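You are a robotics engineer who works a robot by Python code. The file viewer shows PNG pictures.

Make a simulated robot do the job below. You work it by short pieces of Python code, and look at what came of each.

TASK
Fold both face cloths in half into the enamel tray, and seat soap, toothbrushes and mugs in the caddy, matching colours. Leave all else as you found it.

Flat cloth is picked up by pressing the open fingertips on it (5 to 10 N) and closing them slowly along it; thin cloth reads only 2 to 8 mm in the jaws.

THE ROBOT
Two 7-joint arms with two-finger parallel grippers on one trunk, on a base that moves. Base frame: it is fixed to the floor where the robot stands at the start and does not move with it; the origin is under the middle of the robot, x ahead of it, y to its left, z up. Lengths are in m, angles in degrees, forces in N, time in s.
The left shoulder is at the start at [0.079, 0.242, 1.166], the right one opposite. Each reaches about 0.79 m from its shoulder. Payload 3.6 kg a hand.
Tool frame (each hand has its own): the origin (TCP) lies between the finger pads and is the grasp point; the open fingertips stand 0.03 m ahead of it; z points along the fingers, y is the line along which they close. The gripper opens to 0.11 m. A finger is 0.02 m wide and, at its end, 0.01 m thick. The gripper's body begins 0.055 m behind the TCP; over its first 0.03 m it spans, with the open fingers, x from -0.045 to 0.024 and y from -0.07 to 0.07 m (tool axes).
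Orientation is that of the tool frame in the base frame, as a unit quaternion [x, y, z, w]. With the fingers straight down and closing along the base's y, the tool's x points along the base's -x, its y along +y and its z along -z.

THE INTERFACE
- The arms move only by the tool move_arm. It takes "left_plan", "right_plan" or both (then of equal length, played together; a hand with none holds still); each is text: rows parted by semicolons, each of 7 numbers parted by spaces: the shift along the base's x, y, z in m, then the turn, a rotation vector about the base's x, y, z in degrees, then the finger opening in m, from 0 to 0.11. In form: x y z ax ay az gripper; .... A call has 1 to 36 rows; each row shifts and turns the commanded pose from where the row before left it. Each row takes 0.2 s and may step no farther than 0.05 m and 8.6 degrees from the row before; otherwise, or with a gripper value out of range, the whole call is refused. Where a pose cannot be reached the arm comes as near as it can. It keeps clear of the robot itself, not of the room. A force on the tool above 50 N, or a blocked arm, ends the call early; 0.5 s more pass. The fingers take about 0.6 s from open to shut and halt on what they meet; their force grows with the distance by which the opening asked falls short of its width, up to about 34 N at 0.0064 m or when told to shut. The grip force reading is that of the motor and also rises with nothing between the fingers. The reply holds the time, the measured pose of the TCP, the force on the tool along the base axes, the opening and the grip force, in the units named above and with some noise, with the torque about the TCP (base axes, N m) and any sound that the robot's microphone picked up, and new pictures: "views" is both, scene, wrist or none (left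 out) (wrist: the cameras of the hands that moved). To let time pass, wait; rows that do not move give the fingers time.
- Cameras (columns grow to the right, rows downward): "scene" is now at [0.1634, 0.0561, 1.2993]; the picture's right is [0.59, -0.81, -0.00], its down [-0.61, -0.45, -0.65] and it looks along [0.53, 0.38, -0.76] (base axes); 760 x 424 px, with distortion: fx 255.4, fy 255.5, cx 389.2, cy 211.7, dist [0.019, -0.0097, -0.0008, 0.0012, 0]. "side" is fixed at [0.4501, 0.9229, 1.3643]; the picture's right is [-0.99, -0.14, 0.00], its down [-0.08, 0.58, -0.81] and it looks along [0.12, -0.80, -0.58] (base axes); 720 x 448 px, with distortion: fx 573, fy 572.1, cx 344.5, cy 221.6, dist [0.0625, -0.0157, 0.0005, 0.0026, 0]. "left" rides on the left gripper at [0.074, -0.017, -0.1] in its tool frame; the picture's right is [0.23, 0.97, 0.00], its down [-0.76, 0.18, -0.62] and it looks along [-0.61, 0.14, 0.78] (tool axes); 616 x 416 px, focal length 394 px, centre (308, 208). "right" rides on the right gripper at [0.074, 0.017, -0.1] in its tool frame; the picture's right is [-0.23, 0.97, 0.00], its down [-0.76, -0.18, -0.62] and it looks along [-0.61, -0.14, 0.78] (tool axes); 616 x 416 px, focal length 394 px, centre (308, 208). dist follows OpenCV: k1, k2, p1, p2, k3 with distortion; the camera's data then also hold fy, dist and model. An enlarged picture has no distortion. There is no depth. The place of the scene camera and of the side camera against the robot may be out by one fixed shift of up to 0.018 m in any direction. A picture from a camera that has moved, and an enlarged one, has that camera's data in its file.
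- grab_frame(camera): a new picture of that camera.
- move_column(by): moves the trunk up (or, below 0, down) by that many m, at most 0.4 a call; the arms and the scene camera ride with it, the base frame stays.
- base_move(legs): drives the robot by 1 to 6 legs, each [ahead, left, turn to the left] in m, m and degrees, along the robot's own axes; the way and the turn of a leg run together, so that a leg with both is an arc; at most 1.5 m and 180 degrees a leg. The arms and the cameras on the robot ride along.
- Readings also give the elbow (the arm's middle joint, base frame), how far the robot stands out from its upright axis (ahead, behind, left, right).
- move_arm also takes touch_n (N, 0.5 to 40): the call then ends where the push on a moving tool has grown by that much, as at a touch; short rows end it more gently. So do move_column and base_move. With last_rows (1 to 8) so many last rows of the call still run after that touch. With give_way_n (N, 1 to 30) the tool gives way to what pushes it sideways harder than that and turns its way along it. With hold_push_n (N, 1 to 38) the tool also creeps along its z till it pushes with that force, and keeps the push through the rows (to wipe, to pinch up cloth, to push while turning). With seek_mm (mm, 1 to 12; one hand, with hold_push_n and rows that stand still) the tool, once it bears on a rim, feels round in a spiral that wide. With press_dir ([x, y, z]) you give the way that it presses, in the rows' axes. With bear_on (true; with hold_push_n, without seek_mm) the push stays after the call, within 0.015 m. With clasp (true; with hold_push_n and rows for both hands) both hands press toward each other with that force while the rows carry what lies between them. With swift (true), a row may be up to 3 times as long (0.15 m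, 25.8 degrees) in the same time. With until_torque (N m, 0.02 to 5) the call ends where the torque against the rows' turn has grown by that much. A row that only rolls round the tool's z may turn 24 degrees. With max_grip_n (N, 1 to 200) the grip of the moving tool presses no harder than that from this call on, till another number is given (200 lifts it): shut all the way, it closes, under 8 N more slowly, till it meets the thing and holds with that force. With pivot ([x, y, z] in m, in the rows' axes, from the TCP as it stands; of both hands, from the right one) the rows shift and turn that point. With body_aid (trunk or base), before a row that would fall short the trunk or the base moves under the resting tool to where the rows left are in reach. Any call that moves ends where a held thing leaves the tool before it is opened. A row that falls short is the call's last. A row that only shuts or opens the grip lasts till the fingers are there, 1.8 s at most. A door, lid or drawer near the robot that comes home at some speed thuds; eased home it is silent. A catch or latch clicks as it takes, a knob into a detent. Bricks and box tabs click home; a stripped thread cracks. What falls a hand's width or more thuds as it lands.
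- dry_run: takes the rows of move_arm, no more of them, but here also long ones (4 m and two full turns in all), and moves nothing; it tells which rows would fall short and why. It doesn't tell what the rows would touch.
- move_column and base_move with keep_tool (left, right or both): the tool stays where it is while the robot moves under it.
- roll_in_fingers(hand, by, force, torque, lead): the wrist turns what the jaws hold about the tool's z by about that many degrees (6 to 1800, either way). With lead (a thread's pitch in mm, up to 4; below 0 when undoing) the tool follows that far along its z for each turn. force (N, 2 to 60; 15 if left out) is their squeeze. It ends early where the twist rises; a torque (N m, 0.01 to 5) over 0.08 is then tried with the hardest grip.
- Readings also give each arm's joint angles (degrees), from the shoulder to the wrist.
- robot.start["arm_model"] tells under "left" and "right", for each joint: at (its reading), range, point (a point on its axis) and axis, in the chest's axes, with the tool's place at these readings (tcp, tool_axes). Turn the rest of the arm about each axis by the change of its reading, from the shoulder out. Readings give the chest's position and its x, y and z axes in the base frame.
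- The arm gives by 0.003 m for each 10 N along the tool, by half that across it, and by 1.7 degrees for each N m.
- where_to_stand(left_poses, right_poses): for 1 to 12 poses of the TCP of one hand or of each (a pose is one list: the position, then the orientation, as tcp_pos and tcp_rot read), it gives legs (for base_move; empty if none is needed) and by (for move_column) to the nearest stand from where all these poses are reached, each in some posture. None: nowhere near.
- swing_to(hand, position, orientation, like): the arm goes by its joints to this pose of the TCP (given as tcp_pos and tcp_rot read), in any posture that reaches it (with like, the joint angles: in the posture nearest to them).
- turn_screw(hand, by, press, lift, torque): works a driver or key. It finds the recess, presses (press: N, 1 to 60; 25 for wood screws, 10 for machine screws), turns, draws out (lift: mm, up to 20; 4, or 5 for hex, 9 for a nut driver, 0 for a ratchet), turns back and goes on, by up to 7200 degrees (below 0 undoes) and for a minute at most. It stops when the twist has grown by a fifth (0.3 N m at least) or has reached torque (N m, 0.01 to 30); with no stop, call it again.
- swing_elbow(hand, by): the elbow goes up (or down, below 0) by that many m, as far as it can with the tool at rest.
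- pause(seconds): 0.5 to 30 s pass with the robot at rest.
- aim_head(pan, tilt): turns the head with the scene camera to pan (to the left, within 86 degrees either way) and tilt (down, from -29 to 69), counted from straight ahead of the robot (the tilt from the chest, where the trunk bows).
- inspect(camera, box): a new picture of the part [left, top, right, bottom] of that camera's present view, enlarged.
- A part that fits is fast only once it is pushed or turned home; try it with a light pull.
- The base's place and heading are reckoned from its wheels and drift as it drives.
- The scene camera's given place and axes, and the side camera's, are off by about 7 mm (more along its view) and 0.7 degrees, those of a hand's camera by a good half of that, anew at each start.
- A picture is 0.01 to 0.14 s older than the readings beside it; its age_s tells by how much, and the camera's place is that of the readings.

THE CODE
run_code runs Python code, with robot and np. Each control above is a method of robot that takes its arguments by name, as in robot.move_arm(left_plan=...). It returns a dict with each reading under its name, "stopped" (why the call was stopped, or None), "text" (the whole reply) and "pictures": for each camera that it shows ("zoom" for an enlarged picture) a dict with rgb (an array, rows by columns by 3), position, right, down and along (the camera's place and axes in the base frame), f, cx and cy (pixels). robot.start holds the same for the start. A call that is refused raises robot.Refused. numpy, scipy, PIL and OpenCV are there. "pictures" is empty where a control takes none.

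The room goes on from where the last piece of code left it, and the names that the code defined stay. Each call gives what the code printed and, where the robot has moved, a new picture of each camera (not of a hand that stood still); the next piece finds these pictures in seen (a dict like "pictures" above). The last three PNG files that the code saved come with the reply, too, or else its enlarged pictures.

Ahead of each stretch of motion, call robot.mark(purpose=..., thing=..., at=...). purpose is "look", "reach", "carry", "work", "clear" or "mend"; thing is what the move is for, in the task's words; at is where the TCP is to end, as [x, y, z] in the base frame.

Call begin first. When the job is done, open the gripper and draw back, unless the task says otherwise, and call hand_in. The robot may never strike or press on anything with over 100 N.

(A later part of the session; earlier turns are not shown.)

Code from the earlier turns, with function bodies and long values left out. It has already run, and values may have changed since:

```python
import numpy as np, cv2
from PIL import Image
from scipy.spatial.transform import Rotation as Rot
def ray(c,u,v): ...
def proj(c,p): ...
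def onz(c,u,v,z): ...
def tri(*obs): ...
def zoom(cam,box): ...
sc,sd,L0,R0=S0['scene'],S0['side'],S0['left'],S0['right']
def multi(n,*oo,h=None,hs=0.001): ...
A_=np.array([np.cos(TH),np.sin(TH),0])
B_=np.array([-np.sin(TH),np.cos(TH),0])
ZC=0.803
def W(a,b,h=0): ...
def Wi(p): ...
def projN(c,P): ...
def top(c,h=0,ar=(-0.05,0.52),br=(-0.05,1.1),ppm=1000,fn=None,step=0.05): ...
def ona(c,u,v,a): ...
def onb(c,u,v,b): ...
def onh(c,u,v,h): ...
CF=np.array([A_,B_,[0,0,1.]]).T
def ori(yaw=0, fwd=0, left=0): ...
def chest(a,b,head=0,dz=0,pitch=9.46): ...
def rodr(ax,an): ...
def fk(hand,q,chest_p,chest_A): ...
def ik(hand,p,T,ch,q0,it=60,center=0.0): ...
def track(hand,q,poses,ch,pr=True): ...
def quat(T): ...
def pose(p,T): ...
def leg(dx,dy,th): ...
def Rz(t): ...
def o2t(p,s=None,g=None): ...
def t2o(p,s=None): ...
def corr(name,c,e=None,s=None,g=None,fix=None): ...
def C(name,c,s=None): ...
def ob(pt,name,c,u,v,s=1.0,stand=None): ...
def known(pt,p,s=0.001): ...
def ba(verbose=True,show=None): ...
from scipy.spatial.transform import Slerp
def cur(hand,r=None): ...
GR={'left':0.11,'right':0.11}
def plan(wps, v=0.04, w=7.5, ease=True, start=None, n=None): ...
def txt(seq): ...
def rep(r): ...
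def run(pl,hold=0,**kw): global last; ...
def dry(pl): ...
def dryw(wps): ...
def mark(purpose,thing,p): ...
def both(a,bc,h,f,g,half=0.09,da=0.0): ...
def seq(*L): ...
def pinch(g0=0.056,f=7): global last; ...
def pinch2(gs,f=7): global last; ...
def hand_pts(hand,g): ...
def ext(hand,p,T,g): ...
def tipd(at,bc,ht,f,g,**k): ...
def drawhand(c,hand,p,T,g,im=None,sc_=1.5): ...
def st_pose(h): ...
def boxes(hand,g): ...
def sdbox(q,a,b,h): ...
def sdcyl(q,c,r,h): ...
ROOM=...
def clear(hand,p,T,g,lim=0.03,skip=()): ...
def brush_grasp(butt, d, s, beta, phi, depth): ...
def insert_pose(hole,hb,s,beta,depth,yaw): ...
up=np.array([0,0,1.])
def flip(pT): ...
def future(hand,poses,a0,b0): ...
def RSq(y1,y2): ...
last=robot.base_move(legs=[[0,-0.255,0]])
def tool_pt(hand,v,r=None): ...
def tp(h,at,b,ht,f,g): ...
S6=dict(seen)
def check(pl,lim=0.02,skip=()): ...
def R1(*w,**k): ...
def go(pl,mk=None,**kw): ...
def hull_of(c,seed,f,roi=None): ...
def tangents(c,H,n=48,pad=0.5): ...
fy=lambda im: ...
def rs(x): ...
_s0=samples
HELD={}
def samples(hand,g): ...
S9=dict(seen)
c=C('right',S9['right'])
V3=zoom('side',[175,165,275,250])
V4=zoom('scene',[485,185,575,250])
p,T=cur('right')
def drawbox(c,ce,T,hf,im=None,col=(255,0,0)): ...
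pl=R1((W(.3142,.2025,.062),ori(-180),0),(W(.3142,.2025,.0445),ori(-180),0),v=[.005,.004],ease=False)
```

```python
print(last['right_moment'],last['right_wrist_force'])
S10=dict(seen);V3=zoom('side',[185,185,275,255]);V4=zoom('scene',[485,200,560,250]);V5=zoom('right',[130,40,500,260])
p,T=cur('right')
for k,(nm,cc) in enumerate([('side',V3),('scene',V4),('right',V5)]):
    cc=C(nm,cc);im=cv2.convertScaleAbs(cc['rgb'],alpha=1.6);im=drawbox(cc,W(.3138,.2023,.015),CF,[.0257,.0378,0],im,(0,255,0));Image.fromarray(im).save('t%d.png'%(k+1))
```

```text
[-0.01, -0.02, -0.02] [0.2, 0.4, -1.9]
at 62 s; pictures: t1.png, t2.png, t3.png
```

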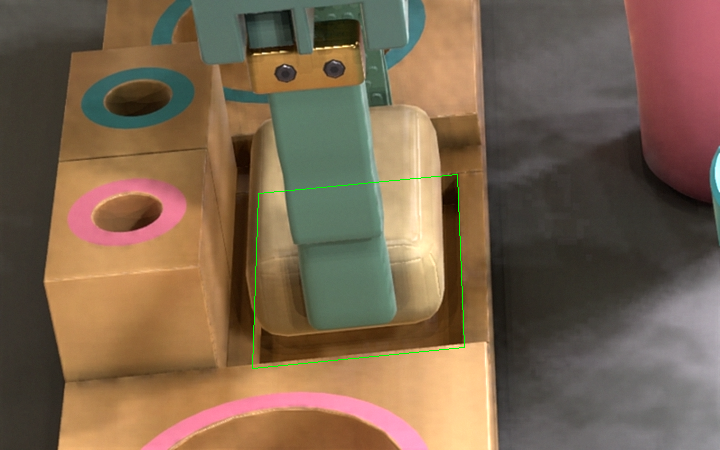

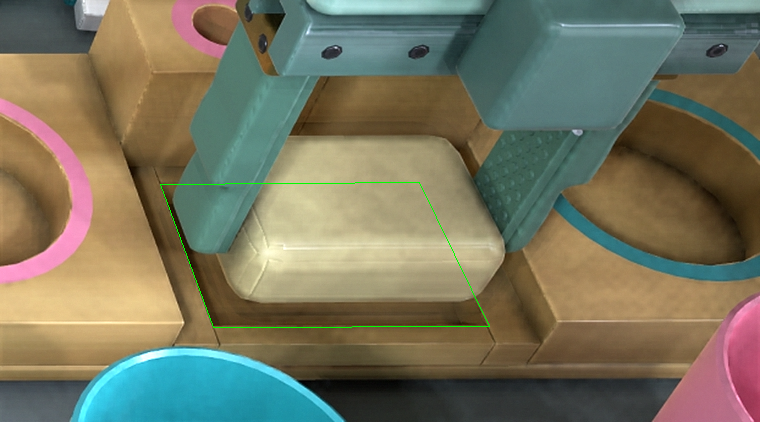

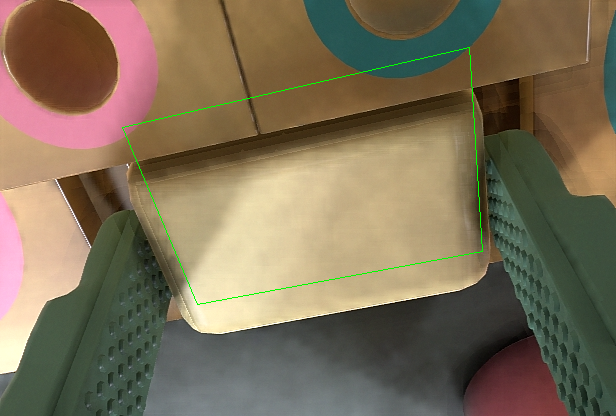

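```python
c=C('side',V3)
print('far',onh(c,247,240,0.034),onh(c,253,145,0.034),'near',onh(c,444,280,0.022),onh(c,440,160,0.022))
print('rim far',onh(c,259,355,0.015),'rim near',onh(c,465,340,0.015),onh(c,458,178,0.015))
c=C('scene',V4)
print('scene: left bottom',onh(c,219,262,0.022),'right top',onh(c,503,238,0.034),onh(c,465,165,0.034),'near bottom',onh(c,350,302,0.018),'far top',onh(c,350,136,0.038))
print('rim',onh(c,214,326,0.015),onh(c,489,326,0.015),onh(c,160,184,0.015))
c=C('right',V5)
print('hand: left',onh(c,129,185,0.034),onh(c,180,315,0.034),'right',onh(c,484,150,0.034),onh(c,489,260,0.034),'ledge',onh(c,88,195,0.015),onh(c,55,180,0.0255),onh(c,535,78,0.0255),onh(c,519,82,0.015))
```

```text
far [0.3386 0.2126 0.034 ] [0.3381 0.1703 0.034 ] near [0.2918 0.2211 0.022 ] [0.2918 0.1676 0.022 ]
rim far [0.3378 0.235  0.015 ] rim near [0.2877 0.2375 0.015 ] [0.2878 0.1664 0.015 ]
scene: left bottom [0.3053 0.2356 0.022 ] right top [0.3036 0.1625 0.034 ] [0.3299 0.1628 0.034 ] near bottom [0.2942 0.2016 0.018 ] far top [0.3374 0.194  0.038 ]
rim [0.2885 0.2398 0.015 ] [0.288  0.1644 0.015 ] [0.3394 0.24   0.015 ]
hand: left [0.3344 0.2364 0.034 ] [0.2997 0.2379 0.034 ] right [0.326  0.1663 0.034 ] [0.2993 0.1666 0.034 ] ledge [0.3253 0.2546 0.015 ] [0.3352 0.2549 0.0255] [0.3345 0.1543 0.0255] [0.3298 0.1547 0.015 ]
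at 62 s; pictures: none, as the robot has not moved
```

```python
p,T=cur('right');q=Wi(p)
pl=R1((W(q[0]-.0018,q[1]+.0028,q[2]+.001),T,0),(W(q[0]-.0018,q[1]+.0028,.0445),T,0),v=[.002,.003],ease=False)
go(pl,('carry','soap',W(q[0]-.0018,q[1]+.0028,.0455)),touch_n=3.5);
```

```text
t 63.7 stopped: stopped in row 7 (right hand): the force on the tool changed by as much as was asked; the commanded pose now lies on the row's line, as far along as the tool got
left abh [0.2345 0.6975 0.1096] z [ 0.498  0.003 -0.867] F [-0.2 -0.5 -0.2] gap 0.0001 gf 26.4 q [  43.   32.  -42.  125.   74. -130.    9.] elb [-0.01  0.91  0.15]
right abh [0.3126 0.2038 0.0471] z [ 0.  0. -1.] F [-0.2 -0.2  0. ] gap 0.0705 gf 18.1 q [  98.   44. -112.   78. -108.   79.   11.] elb [0.07 0.08 0.35]
right joints allow a turn about the tool's z of: [170.0, -180.0]
stopped in row 7 (right hand): the force on the tool changed by as much as was asked; the commanded pose now lies on the row's line, as far along as the tool got
at 64 s; pictures: scene, right, side
```

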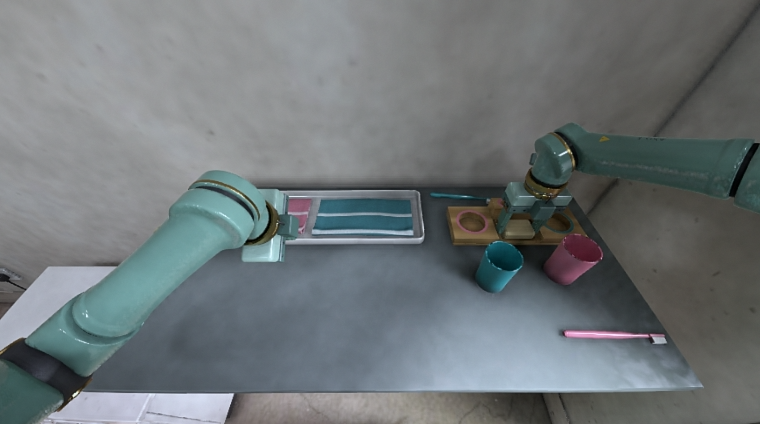

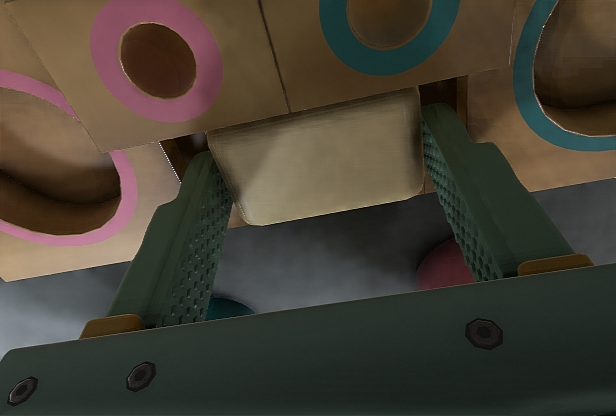

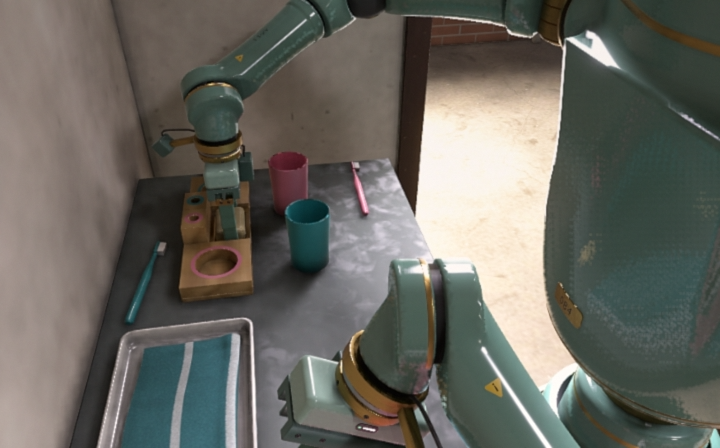

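```python
S11=dict(seen)
for S_,d in[(S9,dict(k7=(133,106),k6=(458,30),k2=(38,237),phole=(183,27))),(S10,dict(k7=(110,142),k6=(482,62),k2=(19,269),phole=(166,58))),(S11,dict(k7=(100,153),phole=(158,60)))]:
    for n,uv in d.items():multi(n,('right',S_['right'],*uv,3))
ba(show=['phole','thole','pring','tring','tmug','pmug','k6','k7','k2','cFR','tbutt'])
V6=zoom('scene',[420,175,500,220]);V7=zoom('side',[110,230,200,335])
kw=dict(h=0.0043,ar=(0.40,0.49),br=(0.19,0.41),ppm=4500,step=0.02)
Image.fromarray(np.vstack([top(C('side',V7),**kw),top(C('scene',V6),**kw),top(C('right',S6['right']),**kw)])).save('t1.png')
```

```text
scene [14.0865 -1.8841  2.5397] [0.441  0.3199 0.4137]
side [-3.9032 -4.8114 -1.5544] [-0.002  -0.3746  0.1003]
left [-3.2231 -1.1656 -0.3925] [-0.0043  0.1529 -0.0254]
right [-3.1634 -2.5031  5.806 ] [-0.2084 -0.2874 -0.2488]
zc 0.8007173935873892 fix [ 0.     -0.0055 -0.0029] G {1: array([-1.343 , -8.203 ,  0.1206]), 2: array([-1.9897, -7.3115,  0.1995])}
cFR [ 0.4843 -0.0039 -0.0023] []
k1 [ 0.283   0.3508 -0.0024] [('scene', 1, [-1.5, 1.2])]
k2 [0.2825 0.3538 0.0245] []
k6 [0.3462 0.155  0.0552] []
k7 [0.3465 0.2544 0.0552] []
phole [0.3642 0.2289 0.0556] []
pmug [0.2096 0.1405 0.0917] []
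pring [0.3325 0.3031 0.0242] []
tbutt [0.4496 0.3869 0.0021] []
thole [0.3641 0.1794 0.0557] []
tmug [0.1927 0.2918 0.0919] []
tring [0.3323 0.1029 0.0249] []
at 64 s; pictures: t1.png
```

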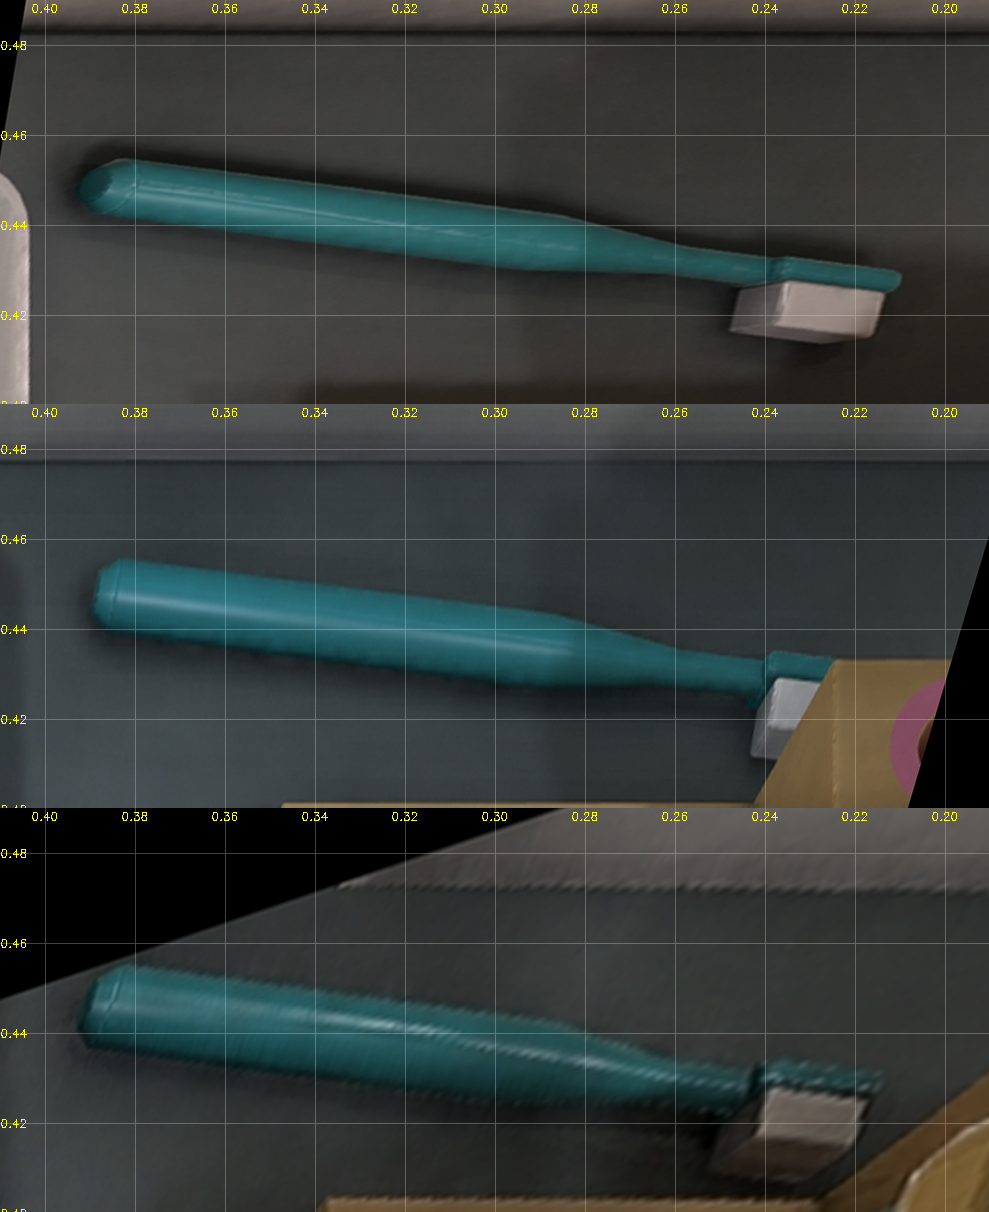

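```python
HELD.clear()
ROOM.update({'wall':lambda q:0.484-q[:,0],'counter':lambda q:sdbox(q,(0,.484),(-.003,1.011),(-.02,-0.0015)),'bblock':lambda q:sdbox(q,(.346,.3825),(.153,.2545),(0,.057)),
 'caddy':lambda q:np.minimum(sdbox(q,(.282,.3825),(.252,.354),(0,.0255)),sdbox(q,(.282,.3825),(.052,.153),(0,.0255)))})
def bgrasp(butt,d,s,beta,phi,off,g,gap=0.0007):
    p,T=flip(brush_grasp(butt,d,s,beta,phi,0.0));n=np.array([d[1],-d[0],0]);n=CF@n/np.linalg.norm(n);p=p-off*n
    low=min((P@T.T+p)[:,2].min() for nm,P in _s0('right',g));return p+up*(ZC-0.0015+gap-low),T
TB=((0.449,0.388),(0.0203,0.175))
pt,Tt=bgrasp(*TB,0.075,27,5,0.0135,0.048);print(Wi(pt),Wi(pt+0.03*Tt[:,2]),clear('right',pt,Tt,0.048))
p,T=cur('right');q=Wi(p)
def sl(T0,T1,t):return Slerp([0,1],Rot.from_matrix([T0,T1]))(t).as_matrix()
pl=R1((p,T,0.0757),n=1,ease=False);pl['right'].append(pl['right'][-1])
p2=R1((W(q[0],q[1],.085),T,0.0757),(W(.33,.225,.125),sl(T,Tt,.25),0.07),(W(.385,.28,.11),sl(T,Tt,.75),0.055),(pt+up*.033-A_*.002,Tt,0.048),v=[.02,.03,.03,.02],start={'right':pl['right'][-1]})
pl['right']+=p2['right'][1:];print(len(pl['right']));check(pl,0.03)
```

```text
[0.4231 0.3018 0.0333] [0.4269 0.3151 0.0067] {'counter': (0.0007, 'tip'), 'caddy': (0.0016, 'fing'), 'bblock': (0.0124, 'rail'), 'wall': (0.0091, 'rail')}
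20
clearance {('right', 'counter'): (0.0186, 'tip', 0), ('right', 'bblock'): (0.02, 'tip', 14), ('right', 'caddy'): (-0.0006, 'tip', 1), ('right', 'wall'): (0.0111, 'rail', 19)}
at 64 s; pictures: none, as the robot has not moved
```

```python
pt,Tt=bgrasp(*TB,0.075,27,5.5,0.012,0.044);print(clear('right',pt,Tt,0.044))
pl=R1((p,T,0.075),n=1,ease=False);pl['right'].append(pl['right'][-1])
p2=R1((W(q[0],q[1],.085),T,0.075),(W(.33,.225,.125),sl(T,Tt,.25),0.065),(W(.385,.28,.11),sl(T,Tt,.75),0.05),(pt+up*.03-A_*.002,Tt,0.044),v=[.02,.03,.03,.02],start={'right':pl['right'][-1]})
pl['right']+=p2['right'][1:]
# keep the opening still, or change it by at least 3 mm a row
def fixg(pl):
    for h in pl:
        L=pl[h];g=L[0][2];gend=L[-1][2]
        for i in range(1,len(L)):
            w=L[i][2]
            if abs(w-g)>=0.0035:
                g=gend if 0<abs(gend-w)<0.0035 else w
            L[i]=(L[i][0],L[i][1],g)
    return pl
fixg(pl);print([round(x[2],4) for x in pl['right']]);check(pl,0.03)
r=robot.dry_run(right_plan=txt(pl['right']));print(r['text'])
if 'every row' in r['text']:
    mark('clear','soap',W(q[0],q[1],.085));k=5
    mark('reach','teal toothbrush',pt);run(pl)
```

```text
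{'counter': (0.0007, 'tip'), 'caddy': (0.0046, 'fing'), 'bblock': (0.012, 'rail'), 'wall': (0.0084, 'rail')}
[np.float64(0.0), np.float64(0.075), np.float64(0.075), np.float64(0.075), np.float64(0.075), np.float64(0.075), np.float64(0.0701), np.float64(0.0701), np.float64(0.0642), np.float64(0.0642), np.float64(0.0597), np.float64(0.0597), np.float64(0.0551), np.float64(0.0551), np.float64(0.0505), np.float64(0.0505), np.float64(0.044), np.float64(0.044), np.float64(0.044)]
clearance {('right', 'counter'): (0.0186, 'tip', 0), ('right', 'bblock'): (0.0207, 'tip', 13), ('right', 'caddy'): (-0.0003, 'tip', 1), ('right', 'wall'): (0.0104, 'rail', 18)}
every row is in reach
t 68.0 stopped: None
left abh [0.2339 0.6986 0.1097] z [ 0.498  0.002 -0.867] F [ 0.1 -0.1  1.1] gap 0.0001 gf 26.0 q [  43.   32.  -42.  125.   74. -130.    9.] elb [-0.01  0.91  0.15]
right abh [0.4221 0.3022 0.0618] z [ 0.137  0.44  -0.887] F [-0.4  0.4 -0.3] gap 0.0445 gf 0.1 q [ 86.  26. -91.  40. -88.  76.  80.] elb [0.12 0.17 0.3 ]
right joints allow a turn about the tool's z of: [90.0, -250.0]
at 68 s; pictures: scene, right, side
```

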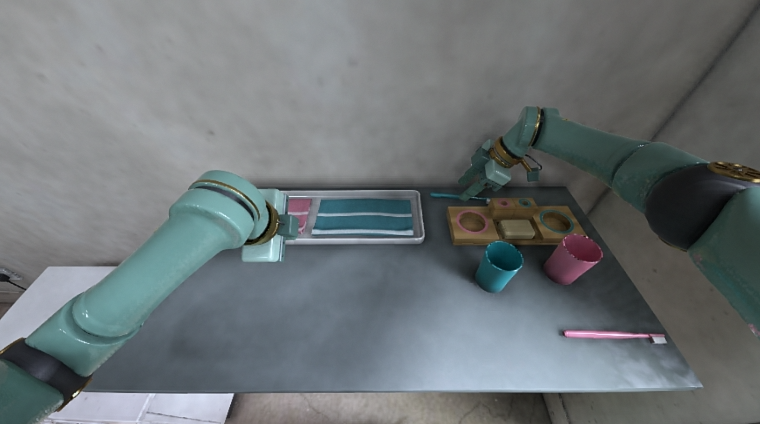

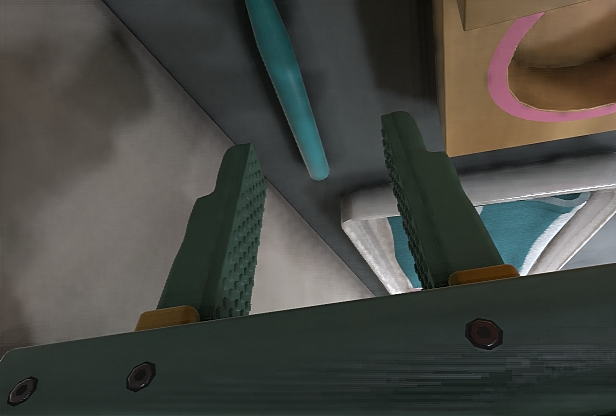

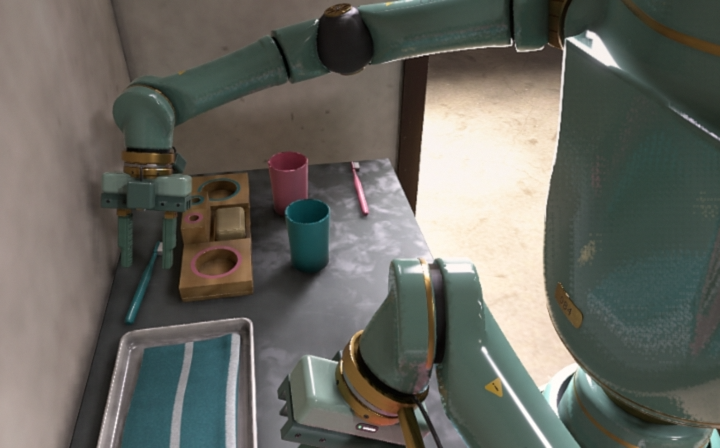

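```python
S12=dict(seen);c=C('right',S12['right'])
for uv in[(319,174),(298,115),(277,55),(261,5)]:print(onh(c,*uv,0.004))
print('wall',onh(c,103,0,-0.002),onh(c,235,143,-0.002),onh(c,372,293,-0.002),'caddy',onh(c,447,157,0.025),onh(c,443,10,0.025))
V8=zoom('side',[90,160,220,335]);p,T=cur('right')
Image.fromarray(drawhand(C('side',V8),'right',p,T,0.0445)).save('t1.png')
Image.fromarray(drawhand(c,'right',p,T,0.0445)).save('t2.png')
```

```text
[0.4503 0.3872 0.004 ]
[0.4429 0.3321 0.004 ]
[0.438  0.2965 0.004 ]
[0.4346 0.2757 0.004 ]
wall [ 0.4849  0.2615 -0.002 ] [ 0.4849  0.351  -0.002 ] [ 0.4869  0.7581 -0.002 ] caddy [0.383  0.3542 0.025 ] [0.3828 0.2771 0.025 ]
at 68 s; pictures: t1.png, t2.png
```

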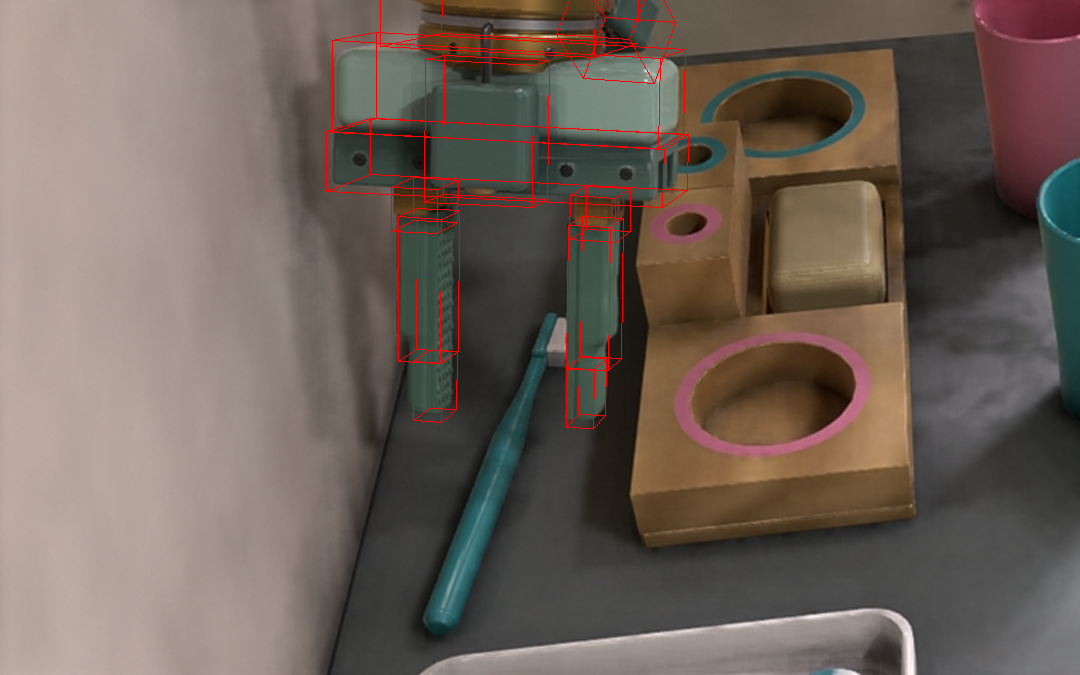

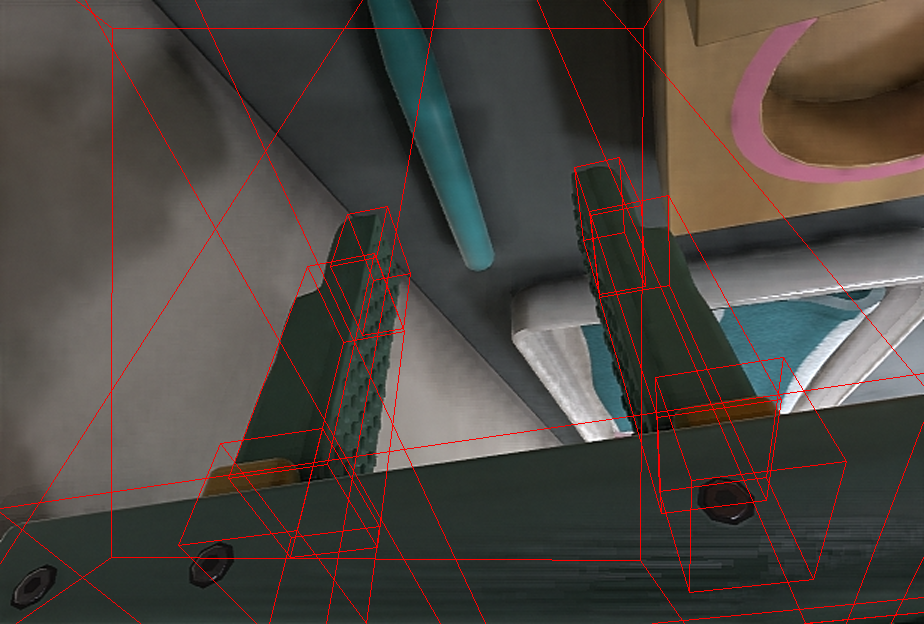

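```python
pl=R1((pt+up*.008+A_*.0005,Tt,0.044),(pt-up*.0035+A_*.0005,Tt,0.044),v=[.005,.002],ease=False)
go(pl,('reach','teal toothbrush',pt),touch_n=2.5);print(Wi(pt))
```

```text
t 70.5 stopped: None
left abh [0.234  0.6988 0.1095] z [ 0.498  0.002 -0.867] F [1.  1.2 0.3] gap 0.0001 gf 26.5 q [  43.   32.  -42.  125.   74. -130.    9.] elb [-0.01  0.91  0.15]
right abh [0.4255 0.3018 0.0312] z [ 0.135  0.441 -0.887] F [-1.2  0.1  0.2] gap 0.0445 gf 0.0 q [ 83.  21. -90.  30. -87.  75.  74.] elb [0.12 0.2  0.28]
right joints allow a turn about the tool's z of: [100.0, -240.0]
[0.4243 0.3016 0.0334]
at 71 s; pictures: scene, right, side
```

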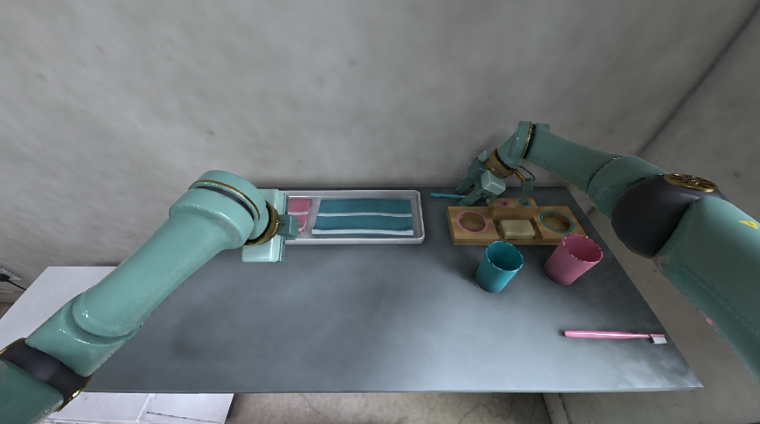

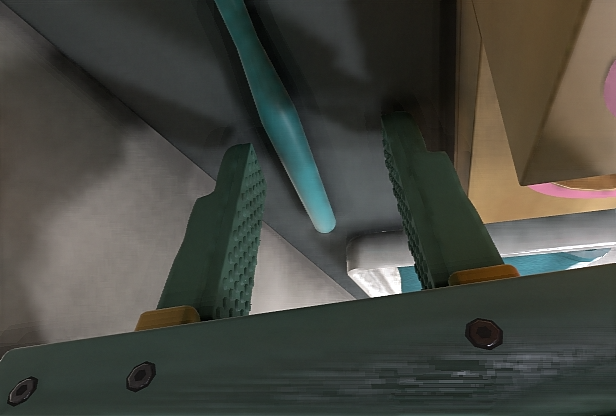

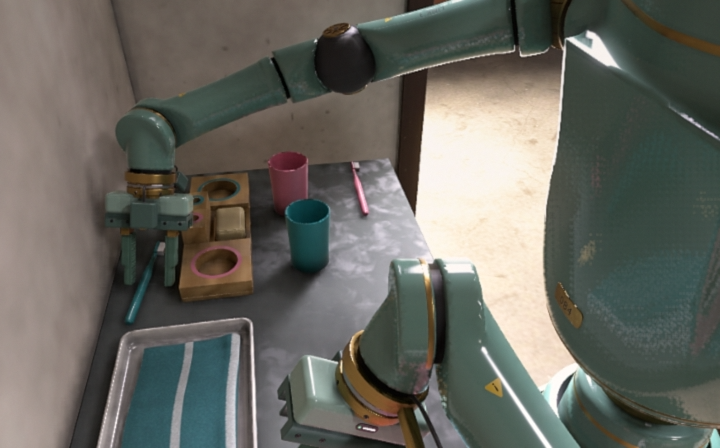

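```python
rows=['0 0 -0.001 0 0 0 0.044']*3+['0 0 0 0 0 0 %.3f'%g for g in(0.034,0.024,0.0)]
last=robot.move_arm(right_plan='; '.join(rows),touch_n=2.5,last_rows=3,max_grip_n=25,views='none');GR['right']=0.0;rep(last)
```

```text
t 73.6 stopped: None
left abh [0.234  0.6988 0.1096] z [ 0.498  0.002 -0.867] F [-0.9  0.4 -0.6] gap 0.0001 gf 26.1 q [  43.   32.  -42.  125.   74. -130.    9.] elb [-0.01  0.91  0.15]
right abh [0.4253 0.3023 0.0311] z [ 0.135  0.44  -0.888] F [-0.3 -0.   0.1] gap 0.0105 gf 20.0 q [ 83.  21. -90.  30. -87.  75.  75.] elb [0.12 0.2  0.28]
right joints allow a turn about the tool's z of: [90.0, -240.0]
a touch in row 3; it went on from row 4
at 74 s; pictures: scene, right, side
```

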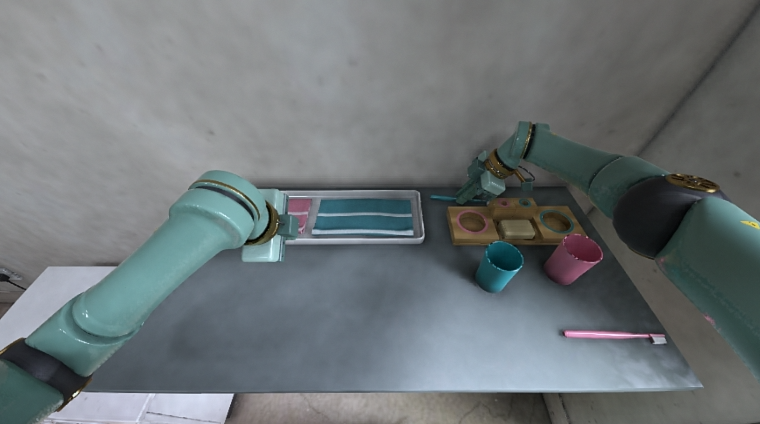

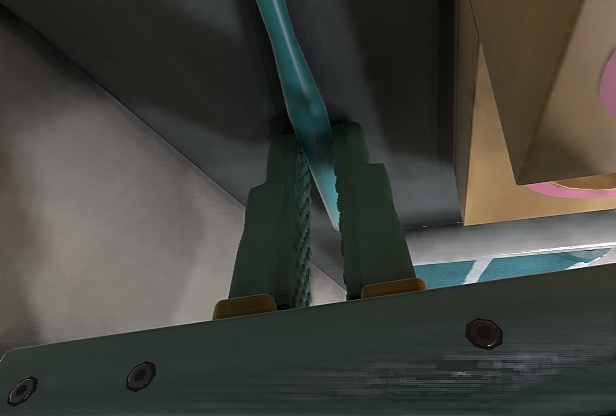

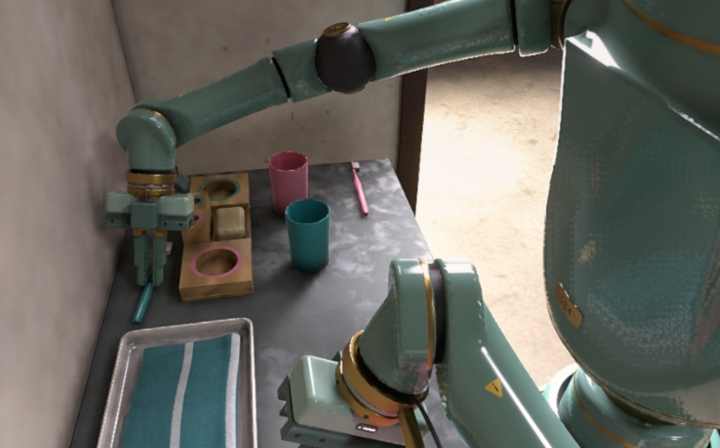

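```python
p,T=cur('right')
def brush_in_tool(p,T,butt_b,hax=0.003):
    # axis lies in the tool's y=0 plane, level at height hax
    d=np.cross(T[:,1],up);d/=np.linalg.norm(d);d*=np.sign(d@B_)
    w=np.cross(T[:,1],d);x=p+w*((ZC+hax-p[2])/w[2]);x=x+d*(butt_b-Wi(x)[1])/(d@B_)
    return T.T@(x-p),T.T@d
bt,dt=brush_in_tool(p,T,0.3885);print(bt,dt,Wi(p+T@bt),proj(C('side',seen['side']),p+T@bt))
def held_brush(bt,dt):
    s=np.linspace(0,.175,30);ax=bt-np.outer(s,dt);e=np.cross(dt,[0,1,0])
    P=[ax+r*np.array([0,1,0]) for r in(-.006,.006)]+[ax+r*e for r in(-.006,.006)]+[ax[-6:]+r*np.array([0,1,0]) for r in(-.016,.016)]
    return np.vstack(P)
HELD['right']=held_brush(bt,dt)
def upright(dt,yaw):
    hz=np.array([0,0,1.])-dt*dt[2];hz/=np.linalg.norm(hz);M=np.array([dt,hz,np.cross(dt,hz)]).T
    hw=CF@np.array([np.cos(np.radians(yaw)),np.sin(np.radians(yaw)),0]);N=np.array([-up,hw,np.cross(-up,hw)]).T
    return N@M.T
def at_butt(a,b,h,T,bt):return W(a,b,h)-T@bt
Ti=upright(dt,50);pi=at_butt(.3641,.1794,.072,Ti,bt);print(Wi(pi),np.degrees(Rot.from_matrix(Ti@T.T).magnitude()))
print('seated',clear('right',at_butt(.3641,.1794,.004,Ti,bt),Ti,0.0105,skip=()))
q=Wi(p)
pl=R1((W(q[0]-.004,q[1],q[2]+.04),T,0),(W(.385,.275,.135),sl(T,Ti,.2),0),(W(.352,.20,.185),sl(T,Ti,.72),0),(pi,Ti,0),v=[.015,.025,.03,.015],w=6.5);print(len(pl['right']));check(pl,0.03)
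o=track('right',last['right_joint angles'],[x[:2] for x in pl['right'][::3]],(o2t(last['chest position']),np.array(last['chest axes'])))
dry(pl);
```

```text
[-0.0649  0.      0.0646] [-0.8917 -0.      0.4526] [0.4382 0.3885 0.003 ] [136.9145 322.6037]
[0.346  0.1578 0.1591] 153.0349372646983
seated {'bblock': (-0.0145, 'held'), 'pmug': (0.0126, 'rail'), 'counter': (0.0055, 'held'), 'caddy': (0.0218, 'held')}
29
clearance {('right', 'counter'): (-0.0015, 'held', 0), ('right', 'caddy'): (0.0219, 'held', 2), ('right', 'bblock'): (0.0109, 'rail', 0), ('right', 'wall'): (0.0073, 'rail', 0), ('right', 'tray'): (0.0278, 'held', 0)}
right [ 83.  20. -89.  28. -87.  76.  73.] err 0.0000 max 0.0000 elbow [0.12 0.2  0.28]
right [ 87.  25. -89.  40. -90.  77.  81.] err 0.0000 max 0.0000 elbow [0.12 0.17 0.3 ]
right [ 90.  38. -90.  65. -97.  71.  83.] err 0.0000 max 0.0000 elbow [0.09 0.11 0.32]
right [  92.   47.  -89.   79. -103.   66.   76.] err 0.0000 max 0.0000 elbow [0.06 0.07 0.33]
right [  92.   54.  -88.   88. -107.   61.   64.] err 0.0000 max 0.0000 elbow [0.04 0.05 0.34]
right [  90.   60.  -86.   93. -107.   54.   49.] err 0.0000 max 0.0000 elbow [0.01 0.03 0.34]
right [  87.   65.  -82.   96. -102.   47.   28.] err 0.0000 max 0.0000 elbow [-0.02  0.01  0.33]
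right [ 81.  69. -77.  96. -90.  40.   0.] err 0.0000 max 0.0000 elbow [-0.04  0.    0.32]
right [ 72.  70. -70.  91. -72.  39. -37.] err 0.0000 max 0.0000 elbow [-0.05 -0.    0.31]
right [ 63.  68. -61.  83. -59.  47. -76.] err 0.0000 max 0.0000 elbow [-0.05  0.    0.29]
every row is in reach
at 74 s; pictures: scene, side
```

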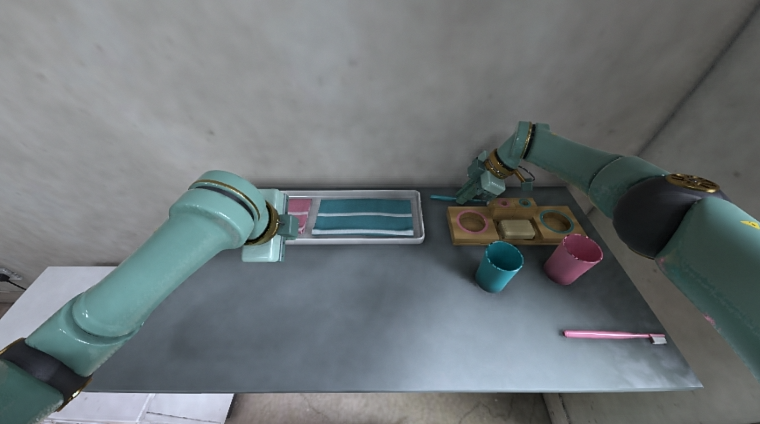

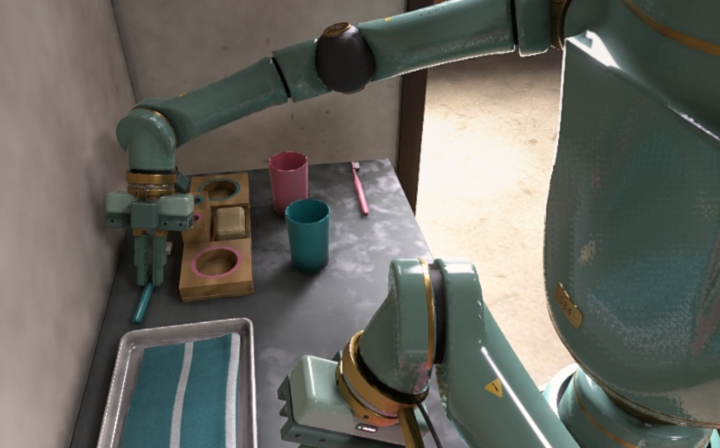

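```python
mark('carry','teal toothbrush',at_butt(.3641,.1794,.005,Ti,bt));run(pl);
S13=dict(seen);U1=zoom('side',[165,140,245,225]);U2=zoom('scene',[490,150,570,215])
```

```text
t 79.7 stopped: None
left abh [0.2337 0.6986 0.1097] z [ 0.498  0.002 -0.867] F [-0.1  0.3  0.3] gap 0.0001 gf 26.8 q [  43.   32.  -42.  125.   74. -130.    9.] elb [-0.01  0.91  0.15]
right abh [0.346  0.1578 0.1591] z [ 0.571  0.683 -0.455] F [-0.5 -0.8  0.2] gap 0.0105 gf 20.1 q [ 67.  69. -67.  81. -53.  47. -84.] elb [-0.05  0.    0.3 ]
right joints allow a turn about the tool's z of: [290.0, -90.0]
at 80 s; pictures: scene, right, side, 120_zoom.png, 121_zoom.png
```

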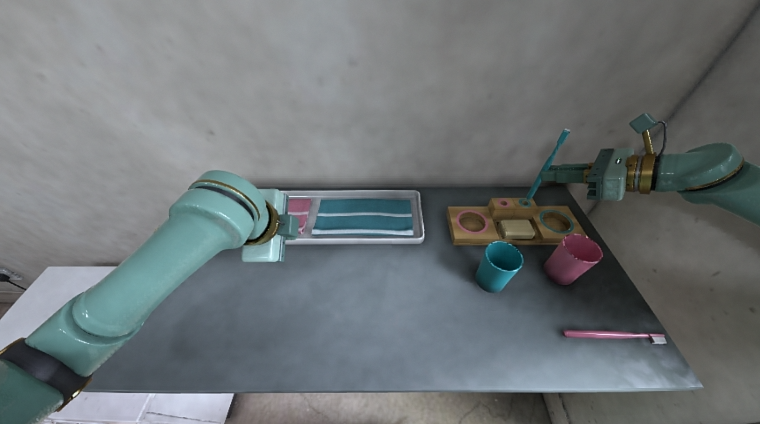

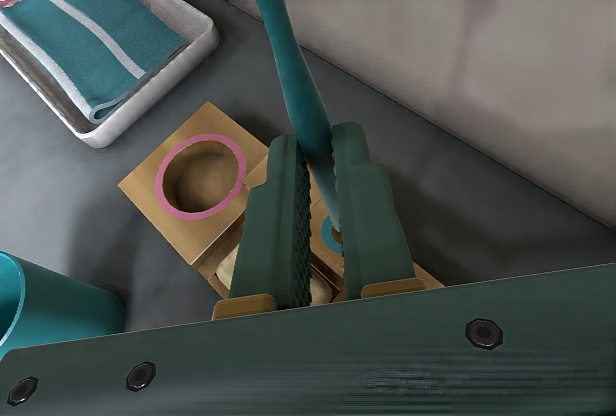

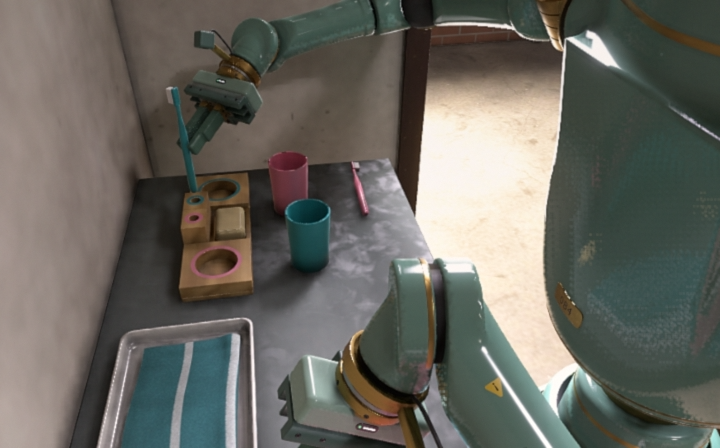

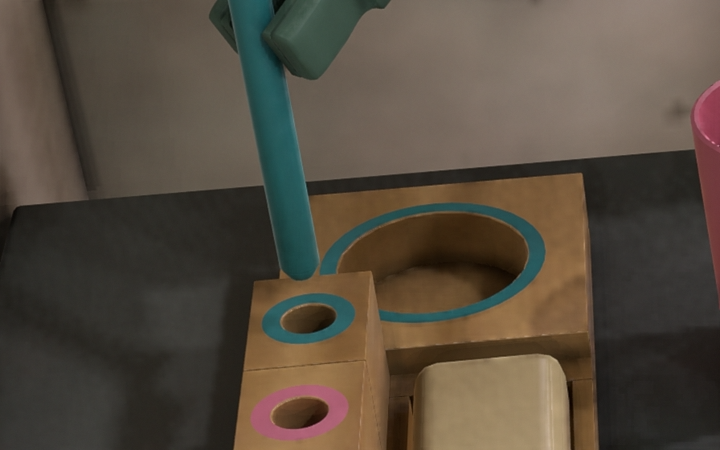

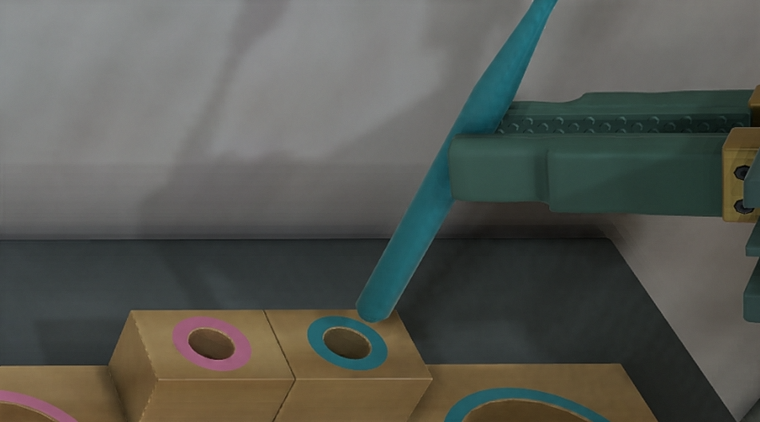

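```python
def axis_line(c,ys,x0,x1,f):
    im=cv2.GaussianBlur(c['rgb'],(3,3),0).astype(int);m=f(im);P=[]
    for y in ys:
        xs=np.where(m[y,x0:x1])[0]+x0
        if len(xs)>3:P.append(((xs[0]+xs[-1])/2+.5,y+.5,xs[-1]-xs[0]))
    P=np.array(P);k=np.polyfit(P[:,1],P[:,0],1);print('width',P[:,2].min(),P[:,2].max(),'res',np.std(np.polyval(k,P[:,1])-P[:,0]))
    o,r1=ray(c,np.polyval(k,ys[0]),ys[0]);_,r2=ray(c,np.polyval(k,ys[-1]),ys[-1]);n=np.cross(r1,r2);return Wi(o),CF.T@n/np.linalg.norm(n)
def axis_at(pls,h):
    Am=np.array([n[:2] for o,n in pls]);bm=np.array([n@o-n[2]*h for o,n in pls]);return np.linalg.lstsq(Am,bm,rcond=None)[0]
ft=lambda im:(im[...,2]-im[...,0]>28)&(im[...,1]-im[...,0]>28)
c1,c2=C('side',U1),C('scene',U2)
pls=[axis_line(c1,range(90,250,4),230,322,ft),axis_line(c2,range(210,296,3),340,470,ft)]
hole,e=tri((c1,308.5,318.5),(c2,347,343));hole=Wi(hole);print('hole',hole,e)
for h in(hole[2],0.075,0.13):print(h,axis_at(pls,h),axis_at(pls,h)-hole[:2])
print('butt',Wi(tri((c1,300,270),(c2,372,311))[0]))
```

```text
width 30.0 37.0 res 0.31944303957780706
width 37.0 41.0 res 0.21426731136650062
hole [0.364  0.1783 0.0552] [0.0001, 0.0001]
0.05518227959668598 [0.3629 0.1766] [-0.0011 -0.0017]
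0.075 [0.363  0.1765] [-0.001  -0.0018]
0.13 [0.3635 0.1761] [-0.0005 -0.0022]
butt [0.3643 0.1755 0.0712]
at 80 s; pictures: none, as the robot has not moved
```

```python
p,T=cur('right');dl=A_*.0009+B_*.0018
pl=R1((p+dl-up*.006,T,0),(p+dl-up*.022,T,0),(p+dl-up*.069,T,0),v=[.003,.004,.005],ease=False);check(pl,0.02,skip=('bblock',))
go(pl,touch_n=2.5);print('sunk',p[2]-cur('right')[0][2])
```

```text
clearance {('right', 'counter'): (0.0044, 'held', 16), ('right', 'pmug'): (0.0125, 'rail', 16)}
t 83.6 stopped: stopped in row 16 (right hand): the force on the tool changed by as much as was asked; the commanded pose now lies on the row's line, as far along as the tool got
left abh [0.2337 0.6986 0.1097] z [ 0.498  0.002 -0.867] F [-0.9  0.3  0.5] gap 0.0001 gf 26.5 q [  43.   32.  -42.  125.   74. -130.    9.] elb [-0.01  0.92  0.15]
right abh [0.348  0.1599 0.0955] z [ 0.573  0.681 -0.456] F [0.2 0.5 0.2] gap 0.0105 gf 20.1 q [ 60.  64. -68.  75. -46.  45. -95.] elb [-0.04  0.01  0.28]
right joints allow a turn about the tool's z of: [310.0, -80.0]
stopped in row 16 (right hand): the force on the tool changed by as much as was asked; the commanded pose now lies on the row's line, as far along as the tool got
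sunk 0.06359999999999999
at 84 s; pictures: scene, right, side
```

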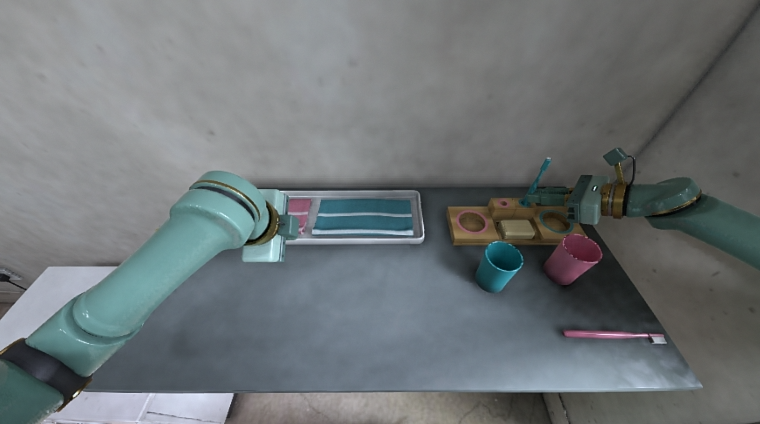

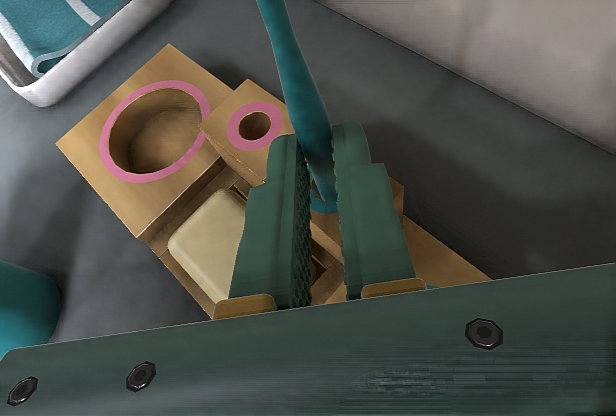

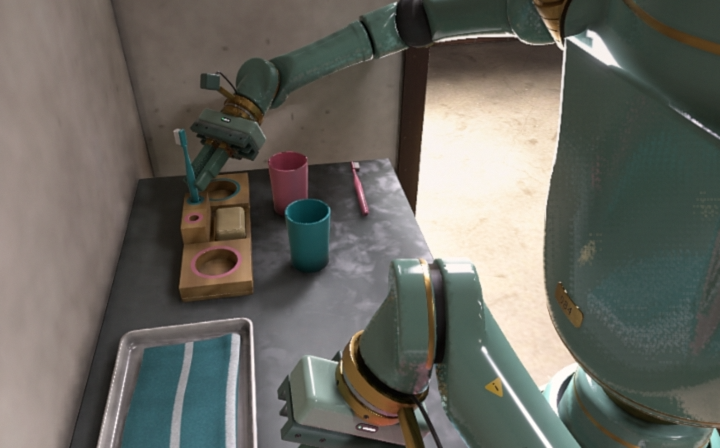

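```python
U3=zoom('scene',[550,300,680,370]);U4=zoom('side',[330,150,400,225])
kw=dict(h=0.003,ar=(0.05,0.12),br=(-0.01,0.21),ppm=4500,step=0.02)
Image.fromarray(np.vstack([top(C('side',U4),**kw),top(C('scene',U3),**kw),top(C('right',R0,0),**kw)])).save('t1.png')
```

```text
at 84 s; pictures: t1.png
```

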